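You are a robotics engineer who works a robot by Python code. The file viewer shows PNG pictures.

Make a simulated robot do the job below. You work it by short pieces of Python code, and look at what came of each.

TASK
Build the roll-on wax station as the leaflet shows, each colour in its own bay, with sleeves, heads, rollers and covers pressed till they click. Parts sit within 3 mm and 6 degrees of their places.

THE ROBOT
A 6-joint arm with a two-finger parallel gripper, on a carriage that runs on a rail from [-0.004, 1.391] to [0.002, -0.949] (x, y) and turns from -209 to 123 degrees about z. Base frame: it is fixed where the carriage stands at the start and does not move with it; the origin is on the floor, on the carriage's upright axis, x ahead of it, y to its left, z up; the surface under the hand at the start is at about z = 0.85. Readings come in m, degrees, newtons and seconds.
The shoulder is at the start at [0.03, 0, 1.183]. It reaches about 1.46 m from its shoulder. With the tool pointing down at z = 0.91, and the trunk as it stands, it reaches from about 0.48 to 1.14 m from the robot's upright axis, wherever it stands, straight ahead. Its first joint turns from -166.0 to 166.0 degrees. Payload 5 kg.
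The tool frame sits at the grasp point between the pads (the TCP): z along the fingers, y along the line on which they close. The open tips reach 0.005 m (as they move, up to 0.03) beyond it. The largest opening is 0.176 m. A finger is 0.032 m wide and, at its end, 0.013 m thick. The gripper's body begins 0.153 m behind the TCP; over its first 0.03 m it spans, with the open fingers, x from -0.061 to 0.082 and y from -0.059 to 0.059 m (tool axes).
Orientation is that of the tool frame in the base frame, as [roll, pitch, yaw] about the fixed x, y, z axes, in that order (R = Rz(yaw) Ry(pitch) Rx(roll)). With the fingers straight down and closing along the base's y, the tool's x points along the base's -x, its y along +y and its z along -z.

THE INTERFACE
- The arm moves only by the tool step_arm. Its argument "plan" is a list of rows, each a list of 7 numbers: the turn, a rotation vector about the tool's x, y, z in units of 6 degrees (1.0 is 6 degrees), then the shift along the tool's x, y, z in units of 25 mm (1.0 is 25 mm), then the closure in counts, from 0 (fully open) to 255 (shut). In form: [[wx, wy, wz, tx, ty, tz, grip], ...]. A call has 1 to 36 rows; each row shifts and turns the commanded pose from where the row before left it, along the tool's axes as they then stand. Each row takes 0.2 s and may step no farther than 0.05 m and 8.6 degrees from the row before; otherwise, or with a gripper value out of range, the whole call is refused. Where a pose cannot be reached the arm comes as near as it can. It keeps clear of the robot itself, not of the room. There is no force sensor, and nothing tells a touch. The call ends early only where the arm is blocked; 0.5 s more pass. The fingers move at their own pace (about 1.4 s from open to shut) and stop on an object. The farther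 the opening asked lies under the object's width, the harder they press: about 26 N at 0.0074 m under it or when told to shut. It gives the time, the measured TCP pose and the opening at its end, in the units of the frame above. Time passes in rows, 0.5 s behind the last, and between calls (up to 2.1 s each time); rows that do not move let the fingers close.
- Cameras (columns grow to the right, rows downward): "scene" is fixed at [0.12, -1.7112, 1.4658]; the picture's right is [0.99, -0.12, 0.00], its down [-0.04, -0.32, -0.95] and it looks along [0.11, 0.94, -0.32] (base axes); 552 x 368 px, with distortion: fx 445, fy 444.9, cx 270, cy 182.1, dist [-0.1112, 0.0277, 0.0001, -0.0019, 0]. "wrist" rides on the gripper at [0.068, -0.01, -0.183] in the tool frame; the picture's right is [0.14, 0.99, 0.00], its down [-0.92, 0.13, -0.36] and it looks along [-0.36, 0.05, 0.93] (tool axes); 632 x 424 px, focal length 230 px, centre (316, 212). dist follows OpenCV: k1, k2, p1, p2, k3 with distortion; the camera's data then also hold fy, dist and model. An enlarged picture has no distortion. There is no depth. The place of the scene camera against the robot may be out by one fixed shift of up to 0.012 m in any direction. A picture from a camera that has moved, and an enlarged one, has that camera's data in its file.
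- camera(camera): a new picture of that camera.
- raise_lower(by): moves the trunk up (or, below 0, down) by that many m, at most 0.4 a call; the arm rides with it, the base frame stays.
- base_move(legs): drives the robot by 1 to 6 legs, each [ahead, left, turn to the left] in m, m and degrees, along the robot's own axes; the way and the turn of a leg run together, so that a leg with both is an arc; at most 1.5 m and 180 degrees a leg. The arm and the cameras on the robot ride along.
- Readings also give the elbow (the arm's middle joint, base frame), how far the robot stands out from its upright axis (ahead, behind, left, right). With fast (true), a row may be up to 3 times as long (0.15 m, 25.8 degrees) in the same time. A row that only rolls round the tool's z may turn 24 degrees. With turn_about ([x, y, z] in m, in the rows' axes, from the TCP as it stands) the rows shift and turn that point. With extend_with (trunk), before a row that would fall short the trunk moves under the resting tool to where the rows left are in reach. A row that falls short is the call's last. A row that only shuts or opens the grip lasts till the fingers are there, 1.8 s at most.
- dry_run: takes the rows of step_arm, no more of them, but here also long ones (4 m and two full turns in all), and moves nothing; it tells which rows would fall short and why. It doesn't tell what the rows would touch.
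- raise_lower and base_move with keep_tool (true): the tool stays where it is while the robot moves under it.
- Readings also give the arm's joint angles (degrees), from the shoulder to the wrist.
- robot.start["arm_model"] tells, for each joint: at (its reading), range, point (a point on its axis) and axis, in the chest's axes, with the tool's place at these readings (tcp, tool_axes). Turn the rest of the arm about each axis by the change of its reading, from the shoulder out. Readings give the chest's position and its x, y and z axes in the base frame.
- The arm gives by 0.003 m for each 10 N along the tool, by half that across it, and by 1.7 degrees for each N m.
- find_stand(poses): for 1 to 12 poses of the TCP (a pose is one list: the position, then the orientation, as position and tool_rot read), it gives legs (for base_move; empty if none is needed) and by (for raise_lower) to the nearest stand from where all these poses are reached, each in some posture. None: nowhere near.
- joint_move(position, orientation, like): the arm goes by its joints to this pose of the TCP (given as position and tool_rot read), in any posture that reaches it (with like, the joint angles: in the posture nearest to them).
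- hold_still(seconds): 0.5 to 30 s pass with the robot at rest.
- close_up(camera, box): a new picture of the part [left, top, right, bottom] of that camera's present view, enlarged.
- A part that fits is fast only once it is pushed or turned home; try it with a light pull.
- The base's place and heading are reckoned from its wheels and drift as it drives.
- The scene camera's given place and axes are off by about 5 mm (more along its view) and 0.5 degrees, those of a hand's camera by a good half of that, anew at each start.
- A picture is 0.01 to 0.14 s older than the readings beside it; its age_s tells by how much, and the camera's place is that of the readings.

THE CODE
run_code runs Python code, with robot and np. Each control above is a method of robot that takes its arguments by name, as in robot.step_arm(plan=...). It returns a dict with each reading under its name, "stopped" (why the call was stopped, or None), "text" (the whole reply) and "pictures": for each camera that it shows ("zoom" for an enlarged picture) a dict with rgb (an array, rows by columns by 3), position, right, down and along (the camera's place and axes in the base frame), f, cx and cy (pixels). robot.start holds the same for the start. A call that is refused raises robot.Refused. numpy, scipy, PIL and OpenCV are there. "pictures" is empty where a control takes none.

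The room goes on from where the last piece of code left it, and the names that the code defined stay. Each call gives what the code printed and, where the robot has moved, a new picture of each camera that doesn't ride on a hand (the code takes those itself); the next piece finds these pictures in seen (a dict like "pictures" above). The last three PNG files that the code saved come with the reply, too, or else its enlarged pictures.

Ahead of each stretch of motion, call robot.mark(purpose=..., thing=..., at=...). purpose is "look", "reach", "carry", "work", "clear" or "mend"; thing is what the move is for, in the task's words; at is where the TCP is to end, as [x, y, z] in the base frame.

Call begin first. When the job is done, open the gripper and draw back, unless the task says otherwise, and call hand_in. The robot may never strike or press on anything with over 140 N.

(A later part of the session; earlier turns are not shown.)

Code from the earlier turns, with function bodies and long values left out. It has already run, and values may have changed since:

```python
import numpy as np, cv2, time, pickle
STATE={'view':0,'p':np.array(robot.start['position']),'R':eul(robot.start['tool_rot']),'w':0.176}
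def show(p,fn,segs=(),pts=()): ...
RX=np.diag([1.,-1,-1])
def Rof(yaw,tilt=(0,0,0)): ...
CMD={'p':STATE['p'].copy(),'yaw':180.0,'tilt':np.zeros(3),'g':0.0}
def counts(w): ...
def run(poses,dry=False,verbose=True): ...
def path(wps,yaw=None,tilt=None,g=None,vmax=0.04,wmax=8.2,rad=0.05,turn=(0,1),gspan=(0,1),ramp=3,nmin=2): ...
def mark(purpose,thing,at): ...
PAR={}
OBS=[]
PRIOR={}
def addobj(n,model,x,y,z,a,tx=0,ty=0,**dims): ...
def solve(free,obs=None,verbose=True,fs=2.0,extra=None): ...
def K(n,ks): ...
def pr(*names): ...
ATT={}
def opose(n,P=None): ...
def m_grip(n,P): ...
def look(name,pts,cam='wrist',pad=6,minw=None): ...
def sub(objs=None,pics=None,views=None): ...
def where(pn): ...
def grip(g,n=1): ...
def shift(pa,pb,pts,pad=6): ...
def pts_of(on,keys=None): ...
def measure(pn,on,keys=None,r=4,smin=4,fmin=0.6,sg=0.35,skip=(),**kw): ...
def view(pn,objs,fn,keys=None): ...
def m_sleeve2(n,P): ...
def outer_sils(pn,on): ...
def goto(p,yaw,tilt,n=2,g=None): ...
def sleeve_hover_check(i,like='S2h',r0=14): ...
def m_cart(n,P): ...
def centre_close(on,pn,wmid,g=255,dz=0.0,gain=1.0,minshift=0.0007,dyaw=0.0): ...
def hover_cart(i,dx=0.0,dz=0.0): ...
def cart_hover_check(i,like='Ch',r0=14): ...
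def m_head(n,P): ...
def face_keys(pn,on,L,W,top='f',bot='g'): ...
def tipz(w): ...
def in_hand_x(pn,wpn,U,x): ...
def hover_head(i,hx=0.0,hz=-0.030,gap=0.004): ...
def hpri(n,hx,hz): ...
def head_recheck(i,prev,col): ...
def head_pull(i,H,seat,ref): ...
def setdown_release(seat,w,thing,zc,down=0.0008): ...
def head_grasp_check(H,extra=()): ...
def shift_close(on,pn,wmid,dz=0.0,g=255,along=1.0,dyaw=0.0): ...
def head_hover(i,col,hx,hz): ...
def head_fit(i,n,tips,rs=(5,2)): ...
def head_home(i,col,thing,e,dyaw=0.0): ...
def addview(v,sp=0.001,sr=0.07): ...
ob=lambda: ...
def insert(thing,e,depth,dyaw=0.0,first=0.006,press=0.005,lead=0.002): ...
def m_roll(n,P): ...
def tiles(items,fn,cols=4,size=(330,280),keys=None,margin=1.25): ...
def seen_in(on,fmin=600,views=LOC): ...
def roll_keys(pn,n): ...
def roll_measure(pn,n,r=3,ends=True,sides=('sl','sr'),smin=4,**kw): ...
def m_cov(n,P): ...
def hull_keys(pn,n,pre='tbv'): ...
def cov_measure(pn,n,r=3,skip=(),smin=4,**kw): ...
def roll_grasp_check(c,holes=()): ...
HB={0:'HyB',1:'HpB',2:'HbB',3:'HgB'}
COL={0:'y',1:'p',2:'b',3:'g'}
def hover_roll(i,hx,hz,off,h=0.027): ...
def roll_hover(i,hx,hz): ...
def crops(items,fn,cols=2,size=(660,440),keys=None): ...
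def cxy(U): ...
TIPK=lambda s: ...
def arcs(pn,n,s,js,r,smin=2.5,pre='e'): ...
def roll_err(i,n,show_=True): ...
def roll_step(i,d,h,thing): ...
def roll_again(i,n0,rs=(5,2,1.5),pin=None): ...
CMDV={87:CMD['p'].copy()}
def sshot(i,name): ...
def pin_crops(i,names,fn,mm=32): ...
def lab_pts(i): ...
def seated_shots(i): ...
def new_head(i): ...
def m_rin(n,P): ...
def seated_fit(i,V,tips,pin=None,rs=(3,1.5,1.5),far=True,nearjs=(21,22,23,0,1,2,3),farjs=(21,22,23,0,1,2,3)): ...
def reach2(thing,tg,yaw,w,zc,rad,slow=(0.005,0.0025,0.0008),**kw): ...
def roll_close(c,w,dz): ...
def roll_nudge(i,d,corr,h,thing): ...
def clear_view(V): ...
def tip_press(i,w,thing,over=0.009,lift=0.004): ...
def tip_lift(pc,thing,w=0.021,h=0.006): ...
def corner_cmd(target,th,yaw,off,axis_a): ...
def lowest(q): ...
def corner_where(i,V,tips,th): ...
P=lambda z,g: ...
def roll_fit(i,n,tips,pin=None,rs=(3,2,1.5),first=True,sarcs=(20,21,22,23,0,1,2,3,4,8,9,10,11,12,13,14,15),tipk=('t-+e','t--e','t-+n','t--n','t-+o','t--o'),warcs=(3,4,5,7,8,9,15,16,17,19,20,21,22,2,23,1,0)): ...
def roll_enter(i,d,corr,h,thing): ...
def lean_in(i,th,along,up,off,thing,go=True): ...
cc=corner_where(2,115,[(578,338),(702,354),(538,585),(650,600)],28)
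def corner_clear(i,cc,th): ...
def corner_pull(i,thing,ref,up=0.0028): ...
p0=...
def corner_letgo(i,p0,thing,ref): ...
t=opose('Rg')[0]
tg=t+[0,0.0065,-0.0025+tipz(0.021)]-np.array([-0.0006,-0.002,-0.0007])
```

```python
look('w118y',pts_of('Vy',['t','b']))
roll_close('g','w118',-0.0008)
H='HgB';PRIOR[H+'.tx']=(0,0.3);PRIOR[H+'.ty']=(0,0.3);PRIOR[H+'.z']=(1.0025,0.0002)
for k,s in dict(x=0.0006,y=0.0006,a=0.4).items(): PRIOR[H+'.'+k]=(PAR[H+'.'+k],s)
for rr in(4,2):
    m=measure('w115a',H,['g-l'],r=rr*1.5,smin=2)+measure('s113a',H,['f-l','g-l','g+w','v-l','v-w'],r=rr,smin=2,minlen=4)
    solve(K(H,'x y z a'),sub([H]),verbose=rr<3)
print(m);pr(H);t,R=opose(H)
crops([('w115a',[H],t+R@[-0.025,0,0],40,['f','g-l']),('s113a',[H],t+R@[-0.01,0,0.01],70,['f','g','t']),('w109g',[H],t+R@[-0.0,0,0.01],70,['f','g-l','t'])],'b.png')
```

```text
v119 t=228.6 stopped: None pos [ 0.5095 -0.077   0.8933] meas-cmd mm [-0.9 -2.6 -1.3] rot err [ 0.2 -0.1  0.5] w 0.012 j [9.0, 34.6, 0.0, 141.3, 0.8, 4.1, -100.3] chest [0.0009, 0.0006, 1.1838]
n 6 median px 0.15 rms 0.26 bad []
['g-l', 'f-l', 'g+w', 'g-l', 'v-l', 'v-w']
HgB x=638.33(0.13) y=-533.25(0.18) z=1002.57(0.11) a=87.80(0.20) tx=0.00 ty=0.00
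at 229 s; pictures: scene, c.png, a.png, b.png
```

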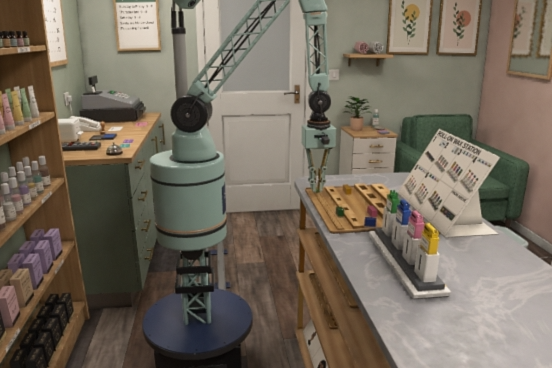

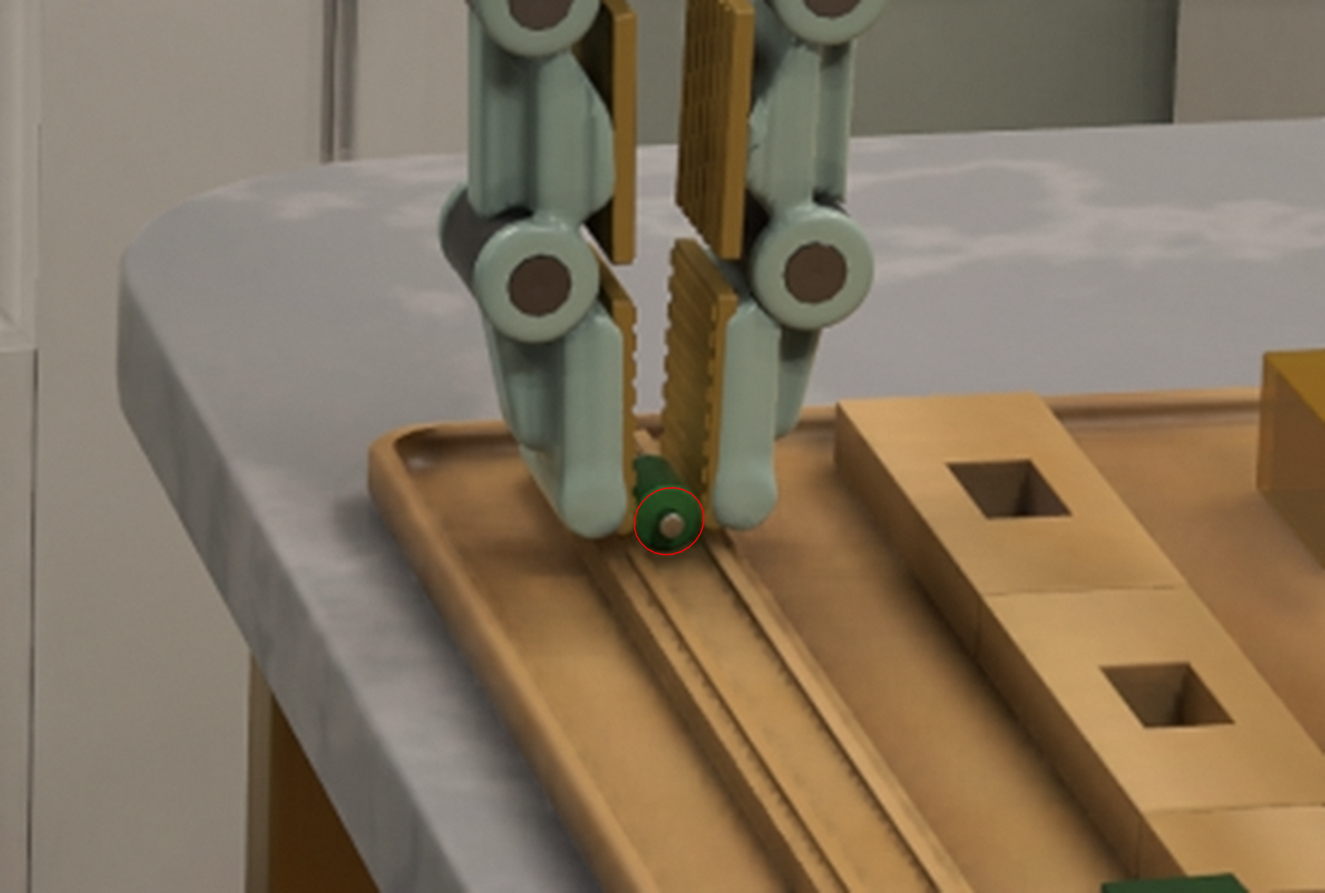

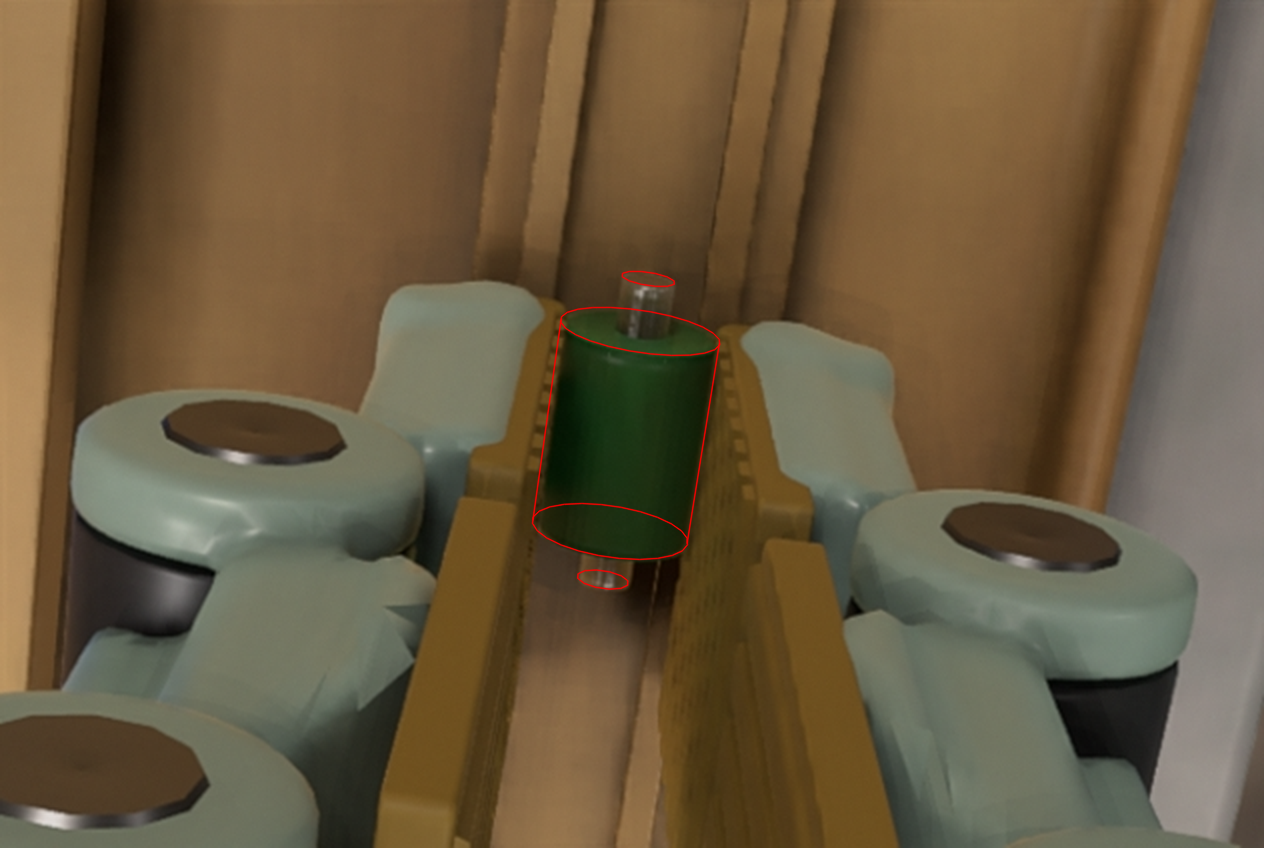

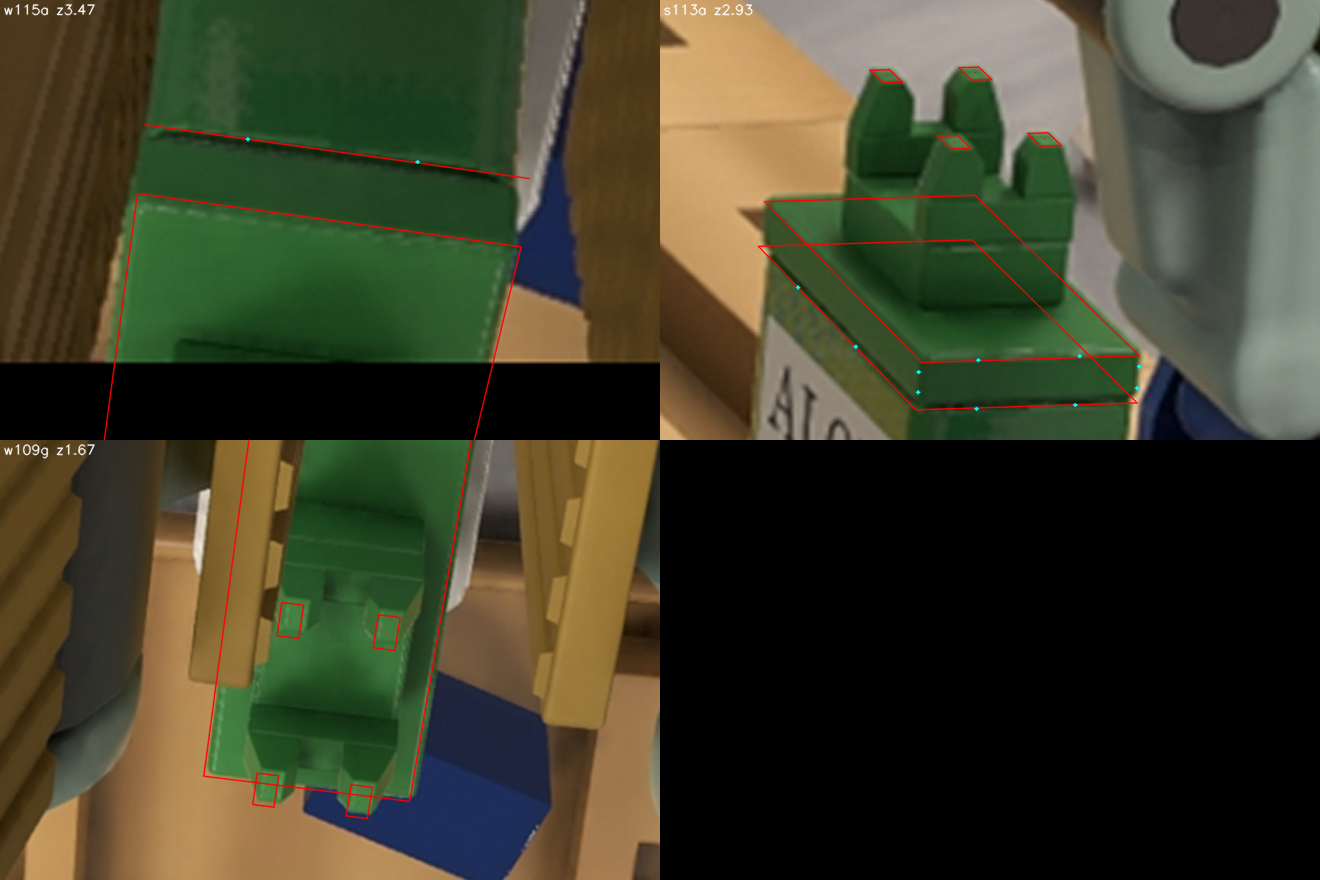

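```python
OBS[:]=[o for o in OBS if not(o['o']=='HgB' and o['p']=='w115a')]
PAR['HgB.x']+=0.0003;PAR['HgB.y']+=0.0002
hx,hz=0.0063,-0.0252
reach2('green roller',hover_roll(3,hx,hz,[0.0014,-0.0016,0.0005],h=0.0256),268,None,1.072,rad=(0.08,0.02),slow=(0.008,0.0045,0.0022,0.0007))
n=roll_hover(3,hx,hz);CMDV[STATE['view']]=CMD['p'].copy()
```

```text
v120 t=233.3 stopped: None pos [ 0.6387 -0.5259  1.0521] meas-cmd mm [ 1.5 -0.7 -0.8] rot err [-0.1  0.   0.2] w 0.012 j [40.8, 37.3, 0.0, 95.6, -0.1, 47.1, -129.1] chest [0.0009, 0.0005, 1.1838]
at 233 s; pictures: scene, a.png, c.png
```

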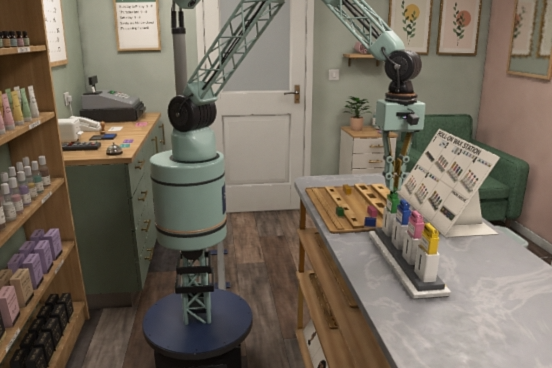

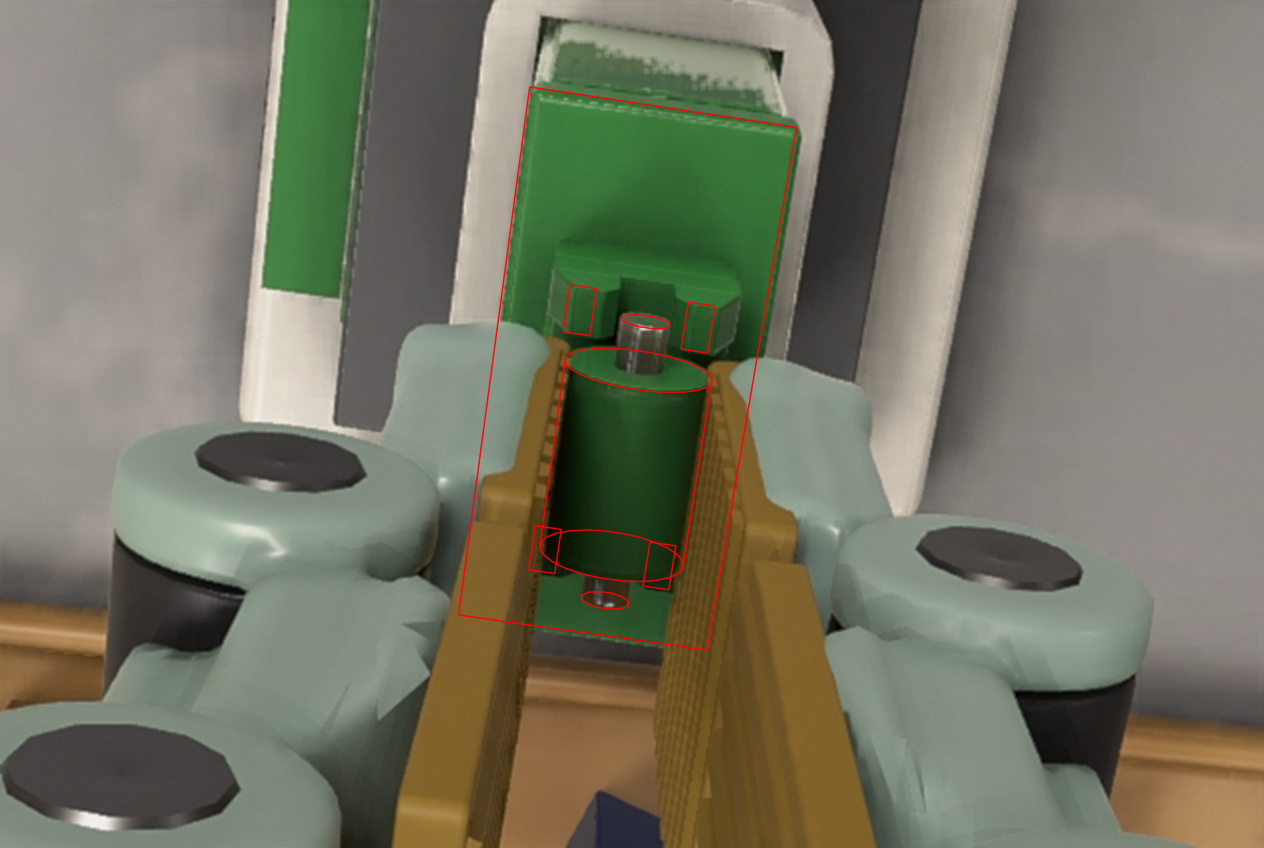

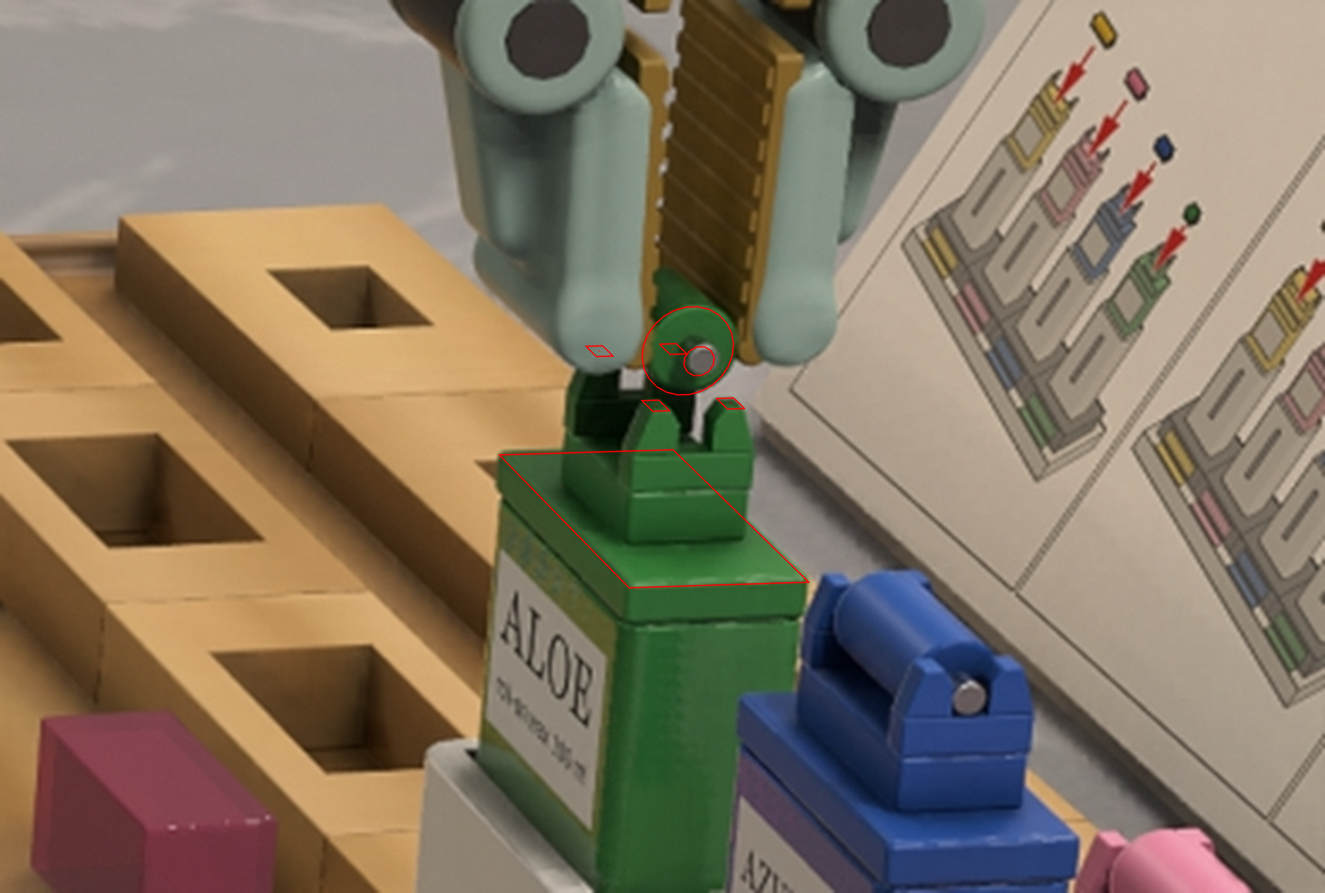

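```python
d=roll_fit(3,n,[(584,312),(704,329)],pin=(702,359),sarcs=(21,22,23,0,1,2,3,4,9,10,11,12,13,14))
```

```text
n 55 median px 0.23 rms 0.46 bad []
['t-+o', 't-+e', 't-+n', 't--o', 't--e', 't--n', 'g-l', 'f-l', 'g-l', 'v-l', 'v-w'] 21 14
Rg120 x=6.51(0.12) y=0.02(0.06) z=-25.10(0.41) a=0.18(0.31) tx=0.00 ty=-0.40(0.35)
HgB x=638.51(0.08) y=-532.71(0.08) z=1002.54(0.08) a=88.04(0.17) tx=0.30(0.14) ty=0.09(0.22)
w120 tool [ 638.8 -526.7 1053.5] minus cmd [ 1.6 -1.5  0.6] rot [-0.16 -0.04  0.31]
roller in head frame mm (along, across, up) [-0.39 -0.15 25.87] yaw 0.45 pitch -0.86
at 233 s; pictures: a.png
```

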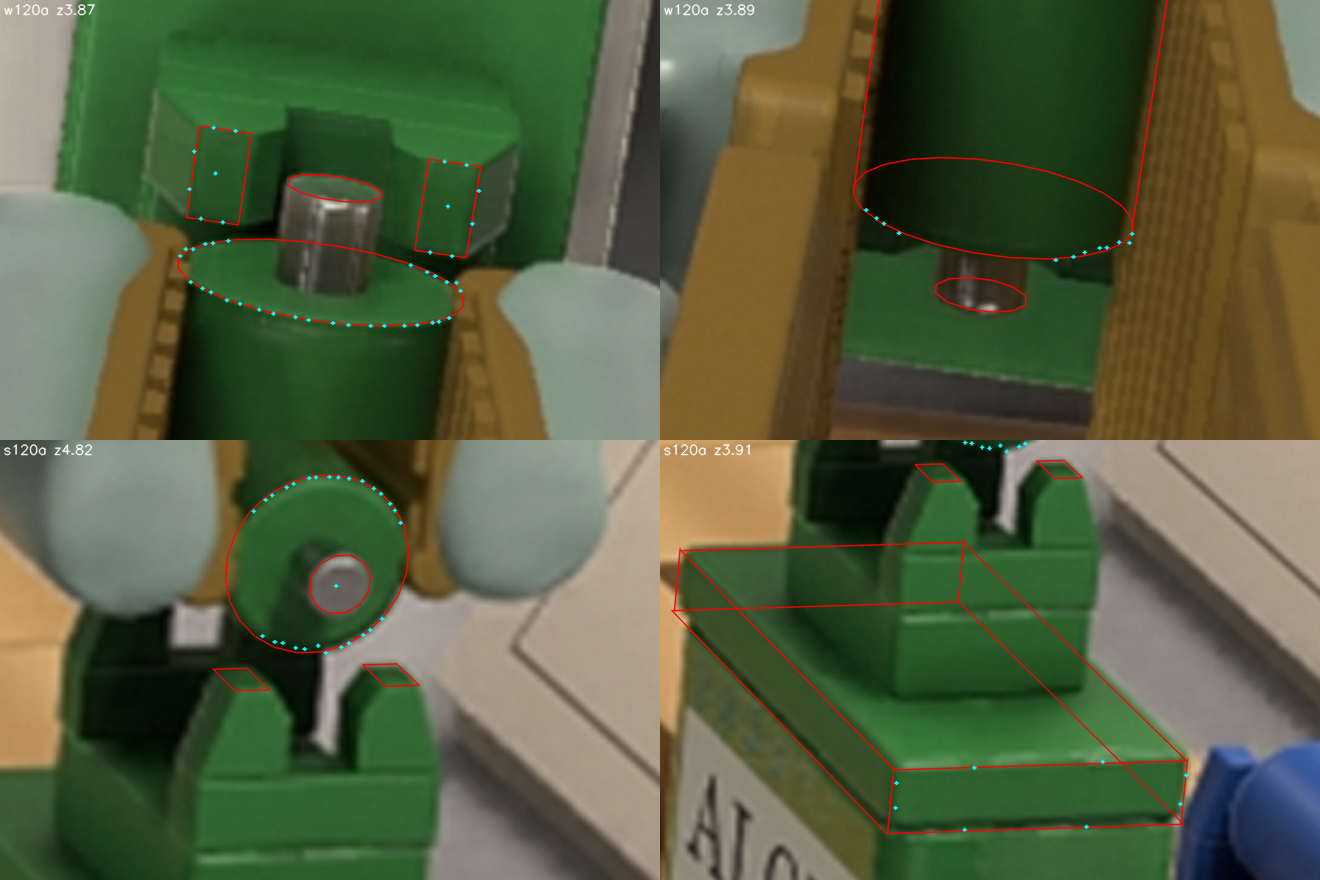

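```python
roll_enter(3,d,(0.00022,0.0001),0.0215,'green roller');n0=n;n=roll_again(3,n0)
```

```text
v121 t=234.3 stopped: None pos [ 0.6388 -0.5264  1.0471] meas-cmd mm [ 1.7 -1.5 -1.4] rot err [-0.1  0.   0.2] w 0.012 j [40.8, 37.6, 0.0, 95.8, 0.0, 46.6, -129.1] chest [0.0009, 0.0006, 1.1838]
at 234 s; pictures: scene, b.png, c.png
```

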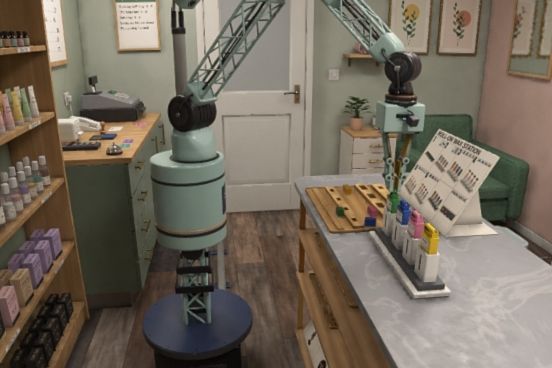

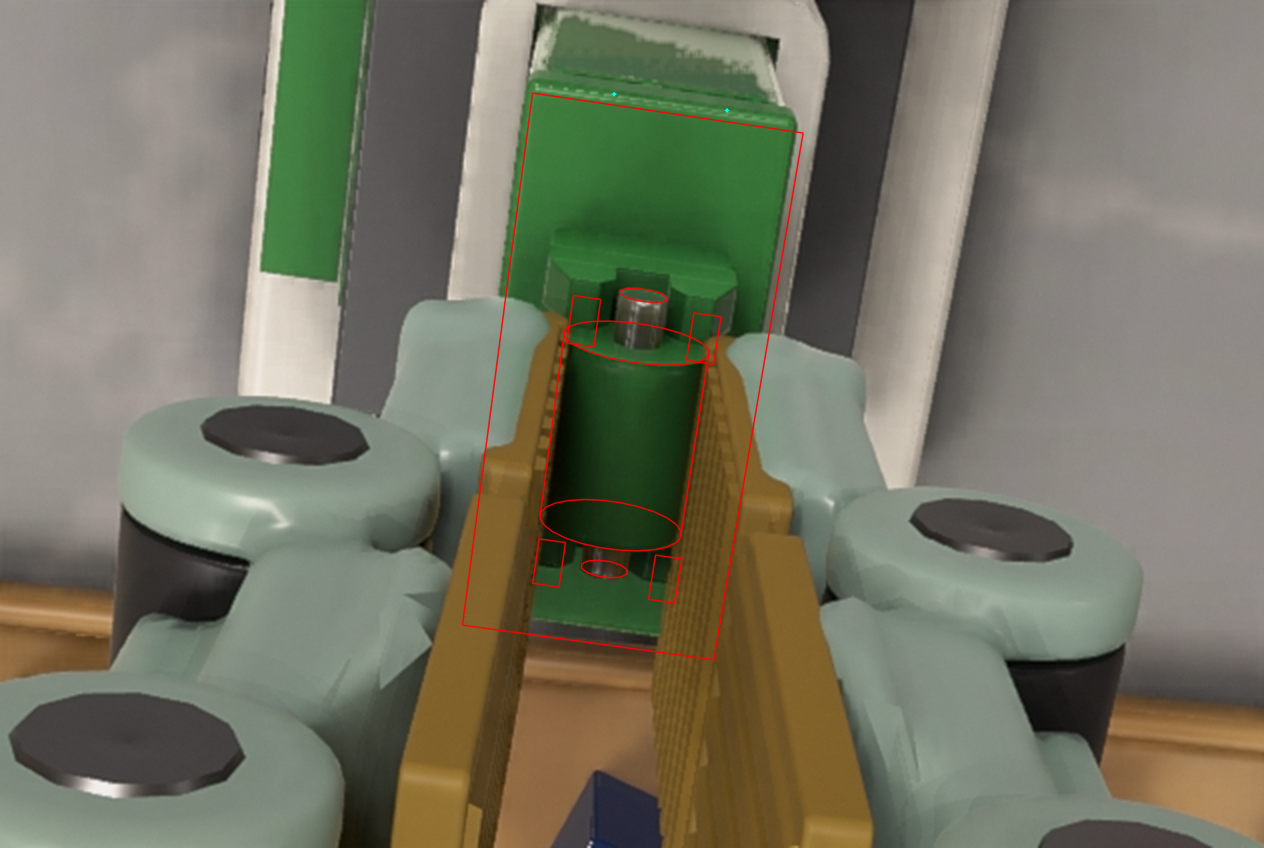

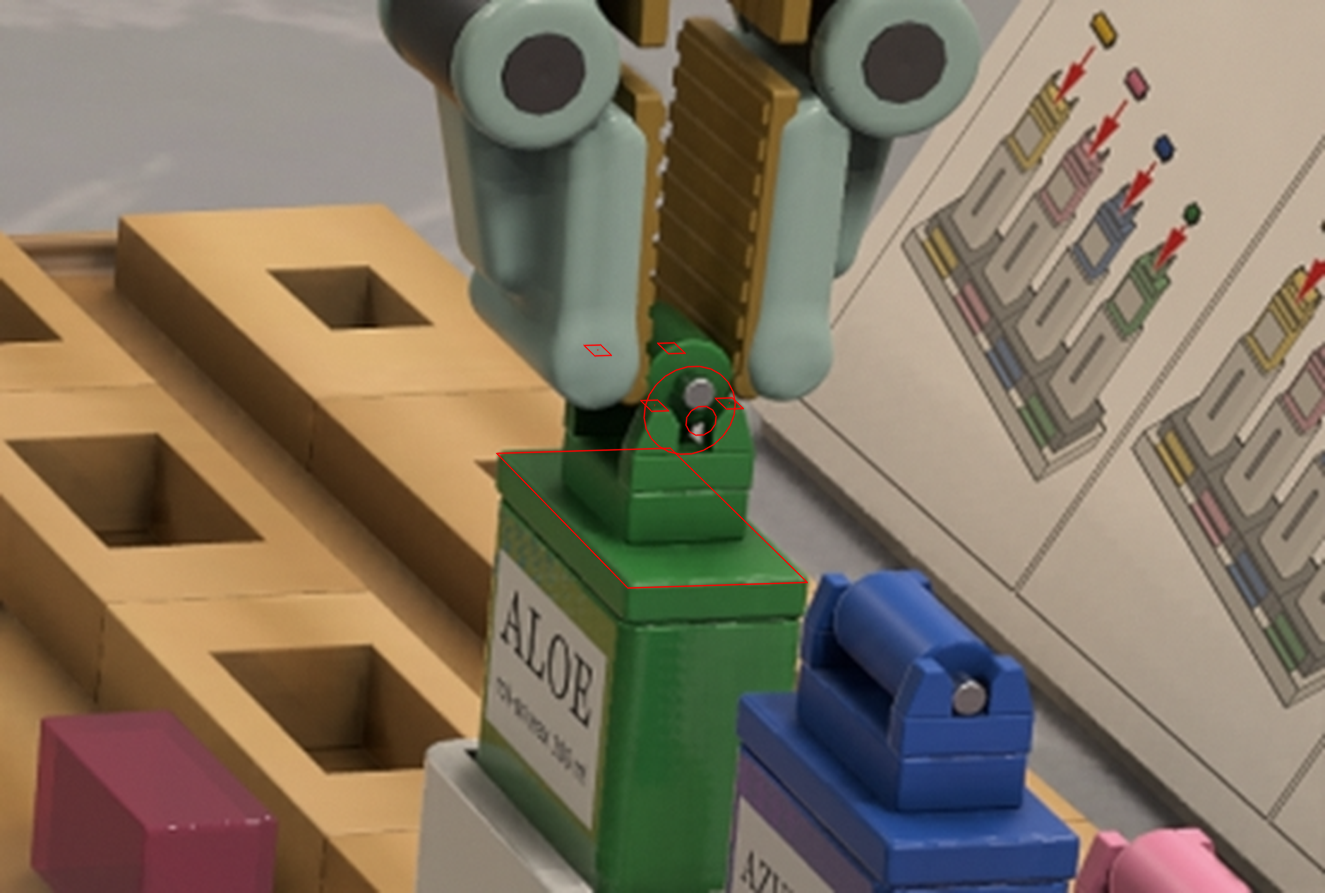

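```python
d=roll_fit(3,n,[(580,302),(700,319)],pin=(699,392),sarcs=(21,22,23,0,1,2,3,4),tipk=('t-+e','t--e','t-+o','t--o'),warcs=(3,4,5,19,20,21,22,2,23,1,0))
if abs(d[0])<0.0007 and d[2]<0.0225:
    mark('clear','green roller',CMD['p']);run(grip(counts(0.019)));V=seated_shots(3)
```

```text
n 57 median px 0.26 rms 0.55 bad []
['t-+o', 't-+e', 't--o', 't--e', 'g-l', 'f-l', 'g-l', 'v-l', 'v-w'] 18 8
Rg121 x=6.46(0.07) y=0.21(0.06) z=-25.08(0.18) a=-0.05(0.23) tx=0.00 ty=-0.40(0.26)
HgB x=638.49(0.06) y=-532.70(0.03) z=1002.59(0.05) a=88.16(0.15) tx=0.37(0.09) ty=0.07(0.15)
w121 tool [ 638.6 -526.8 1048.7] minus cmd [ 1.4 -1.9  0.2] rot [-0.08 -0.08  0.33]
roller in head frame mm (along, across, up) [-0.49 -0.15 21.07] yaw 0.12 pitch -0.84
v122 t=235.1 stopped: None pos [ 0.6387 -0.5264  1.0471] meas-cmd mm [ 1.6 -1.5 -1.4] rot err [-0.1  0.   0.2] w 0.0186 j [40.8, 37.5, 0.0, 95.8, 0.0, 46.6, -129.1] chest [0.0009, 0.0006, 1.1838]
at 235 s; pictures: scene, a.png, b.png, c.png
```

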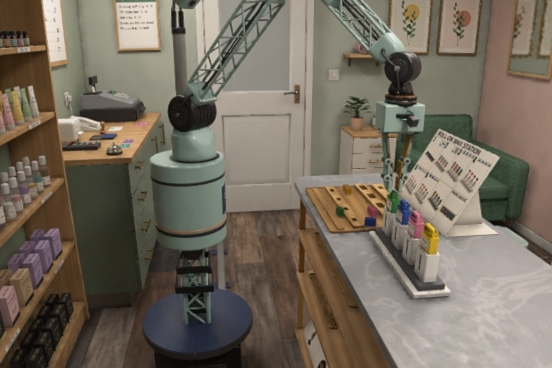

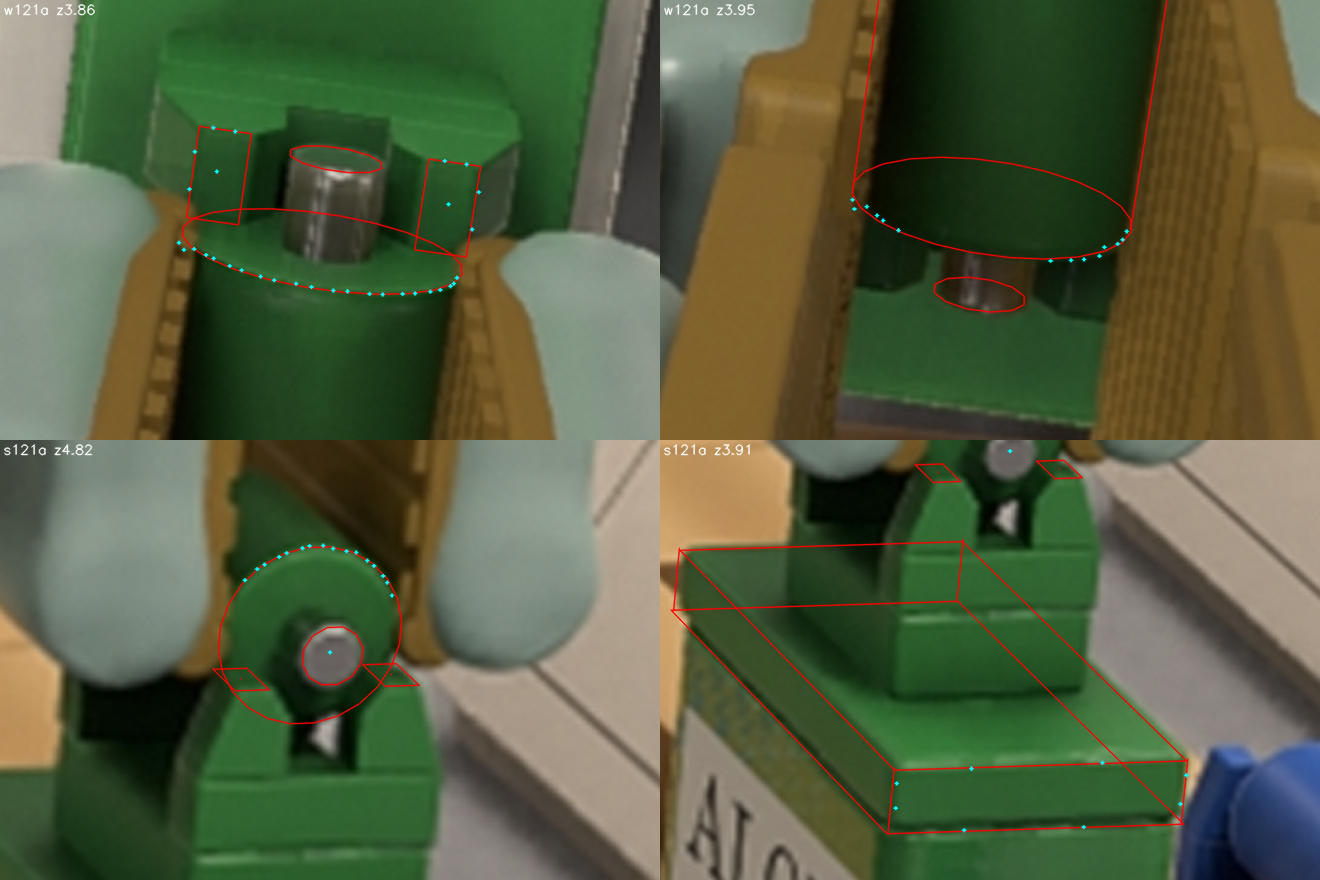

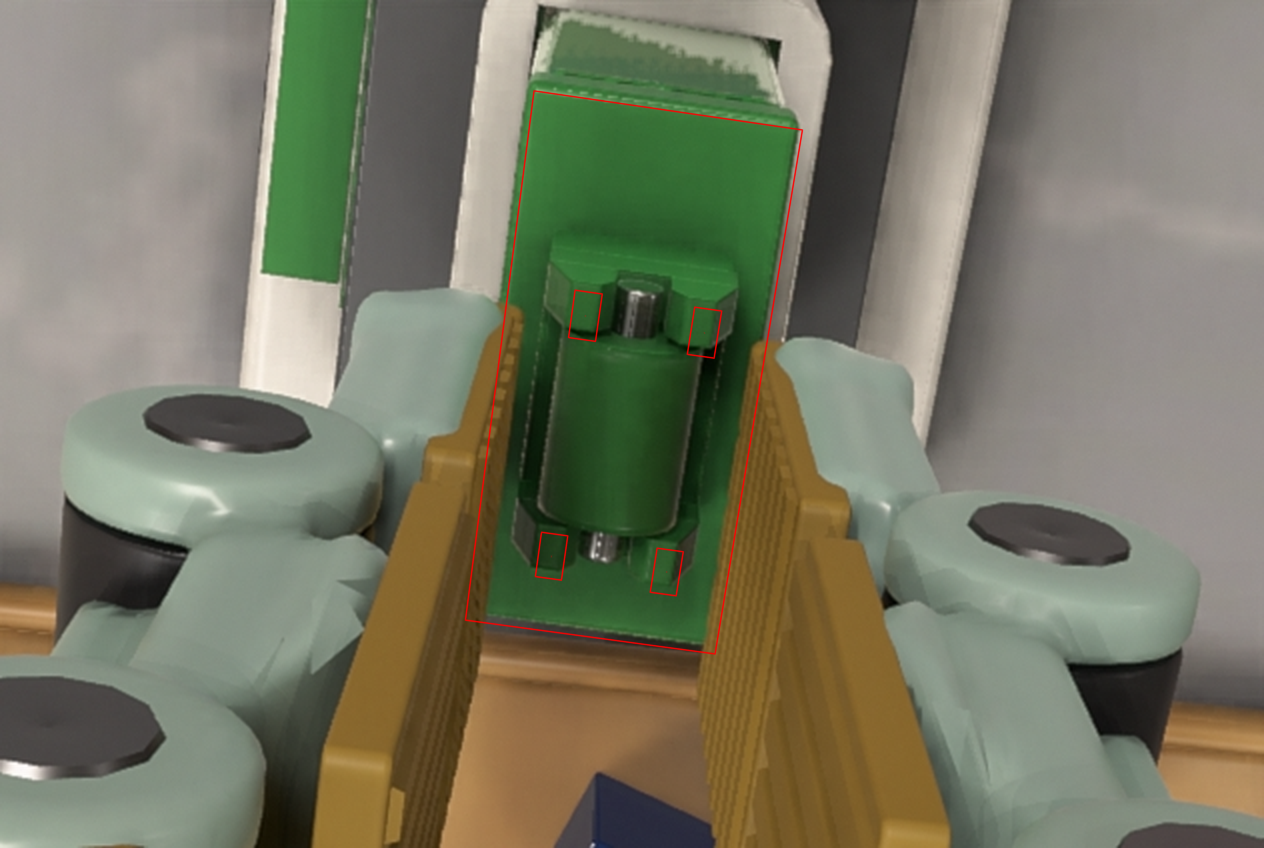

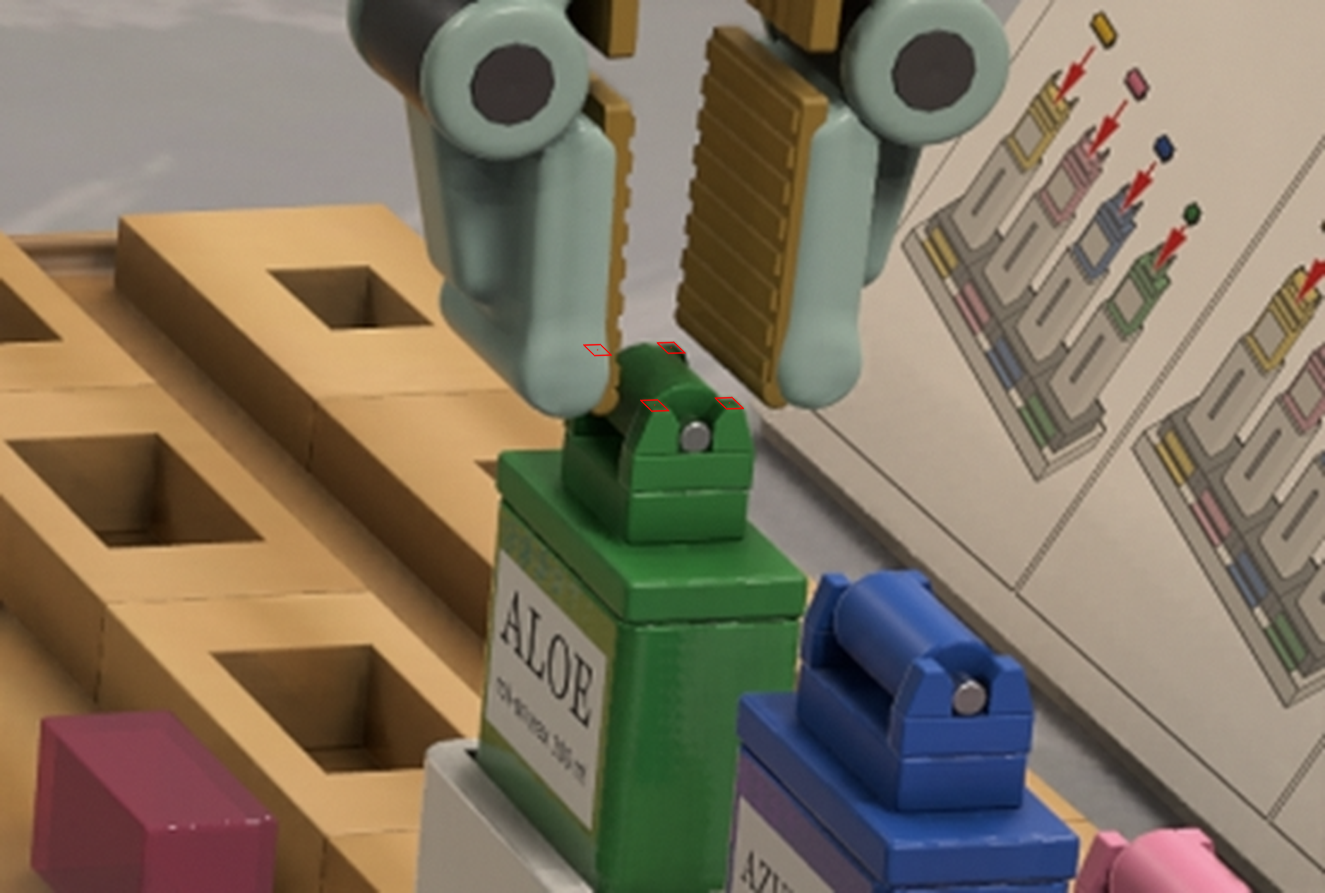

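```python
nS=seated_fit(3,122,[(581,305),(702,321),(547,547),(662,562)],pin=(695,437));where('w122');Hpre=HB[3]
pc=tip_press(3,'w122','green roller',over=0.011,lift=0.0045);V=STATE['view'];sshot(3,'s%da'%V);view('s%da'%V,[HB[3]],'a.png',['t'])
if STATE['p'][2]-CMD['p'][2]>0.004: tip_lift(pc,'green roller',h=0.004);V=seated_shots(3)
```

```text
17 17 roller in forks mm: along 0.03 across -0.16 up 15.11
HgB122 x=638.69(0.09) y=-533.70(0.09) z=1002.81(0.08) a=87.80(0.11) tx=-0.01(0.12) ty=-0.28(0.25)
w122 tool [ 638.5 -527.4 1047. ] minus cmd [ 1.4 -2.5 -1.5] rot [ 0.08 -0.07  0.33]
v123 t=237.3 stopped: None pos [ 0.6391 -0.5264  1.0474] meas-cmd mm [ 1.8 -1.5  6.5] rot err [-0.31 -0.19  0.4 ] w 0.0 j [40.7, 37.5, 0.0, 96.0, -0.2, 46.2, -129.0] chest [0.0004, 0.001, 1.184]
v124 t=238.6 stopped: None pos [ 0.6379 -0.5255  1.0549] meas-cmd mm [ 0.6 -0.6 -1. ] rot err [-0.1  0.   0.2] w 0.0208 j [40.8, 37.1, 0.0, 95.6, -0.1, 47.2, -129.1] chest [0.0009, 0.0006, 1.1838]
at 239 s; pictures: scene, a.png, b.png, c.png
```

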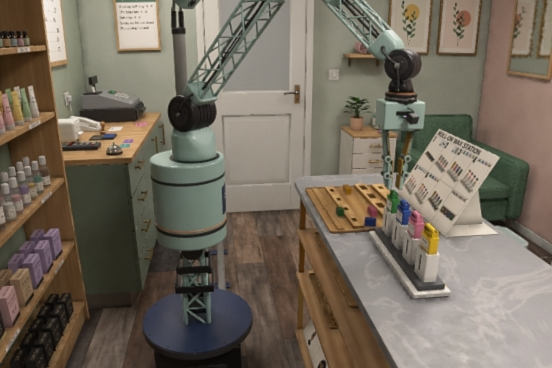

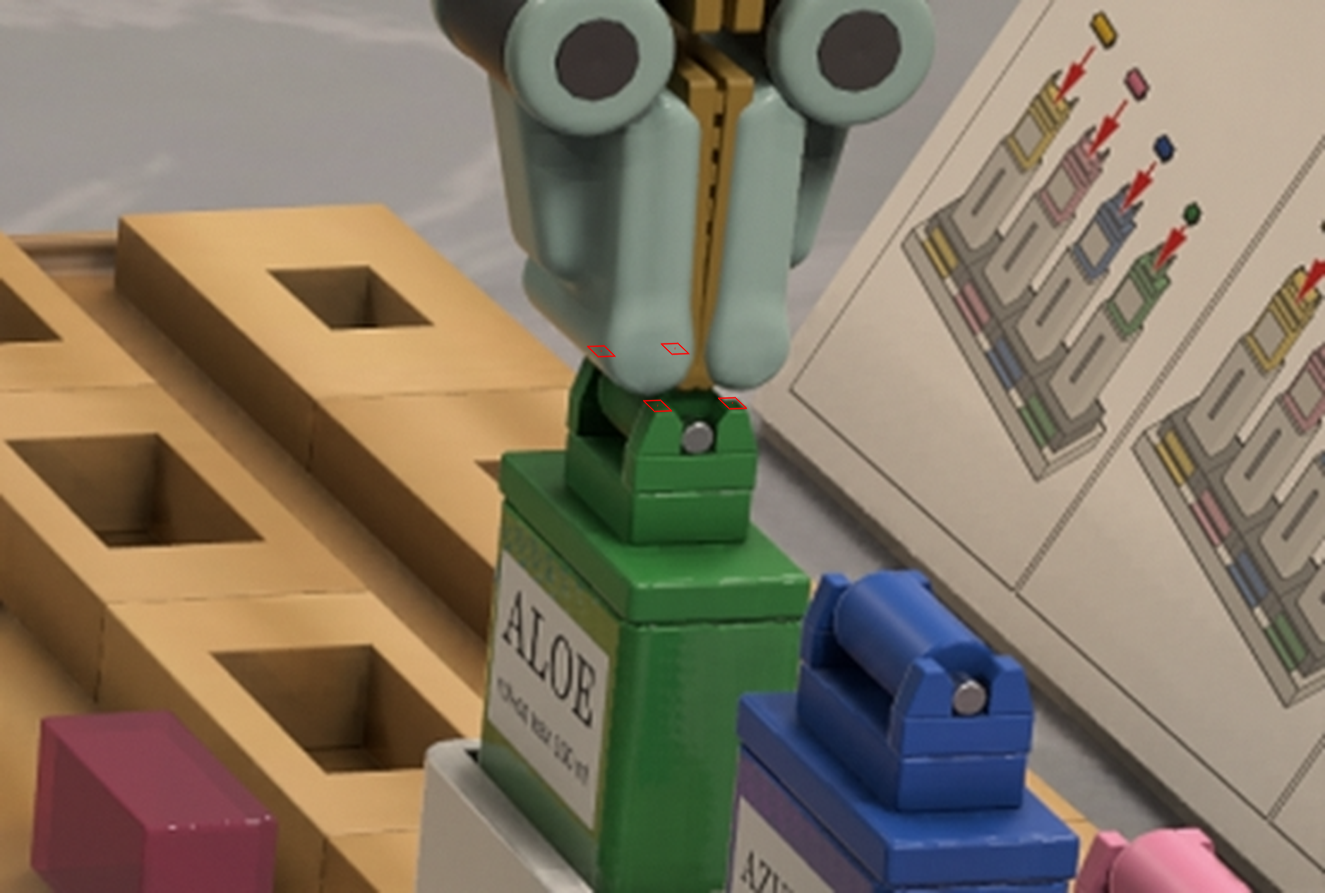

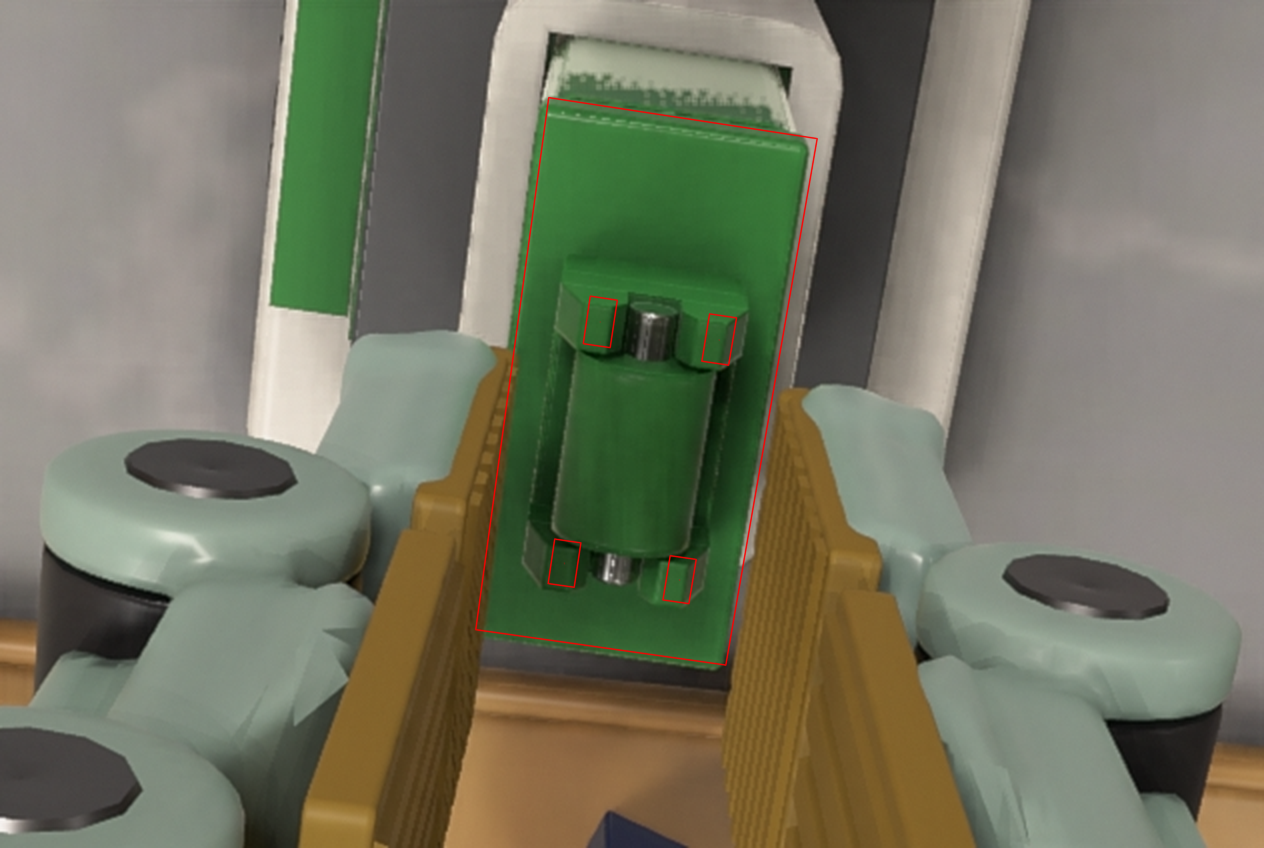

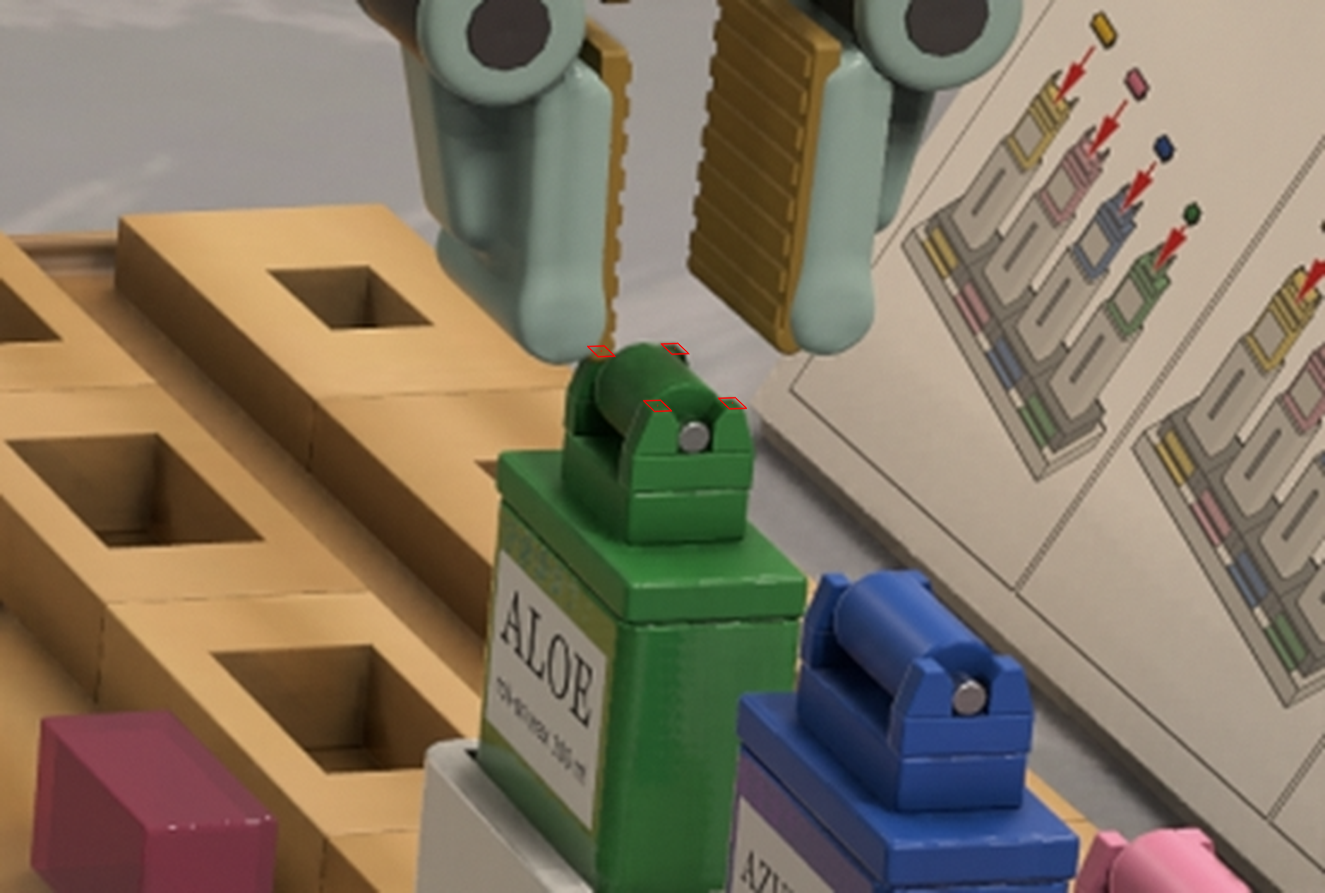

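```python
nS=seated_fit(3,124,[(593,326),(713,342),(559,567),(673,582)],pin=(693.5,436.5));where('w124')
it=[]
for H_,pn in[(Hpre,'w122a'),(HB[3],'w124a'),('HbB114','w114a')]:
    t,R=opose(H_);L=PAR['Lb.'+H_[1]]/2
    it+=[(pn,[],t+R@[-L+0.002,0,0.016],12,[]),(pn,[],t+R@[L-0.002,0,0.016],12,[]),('s'+pn[1:],[],t+R@[-L,0,0.015],14,[])]
crops(it,'b.png',cols=3,size=(440,260))
```

```text
17 18 roller in forks mm: along -0.17 across 0.01 up 15.43
HgB124 x=638.87(0.09) y=-533.14(0.08) z=1002.60(0.08) a=87.92(0.11) tx=-0.05(0.12) ty=-0.23(0.25)
w124 tool [ 638.8 -526.5 1053.8] minus cmd [ 1.4 -1.6 -2.1] rot [-0.2  -0.14  0.36]
at 239 s; pictures: a.png, b.png
```

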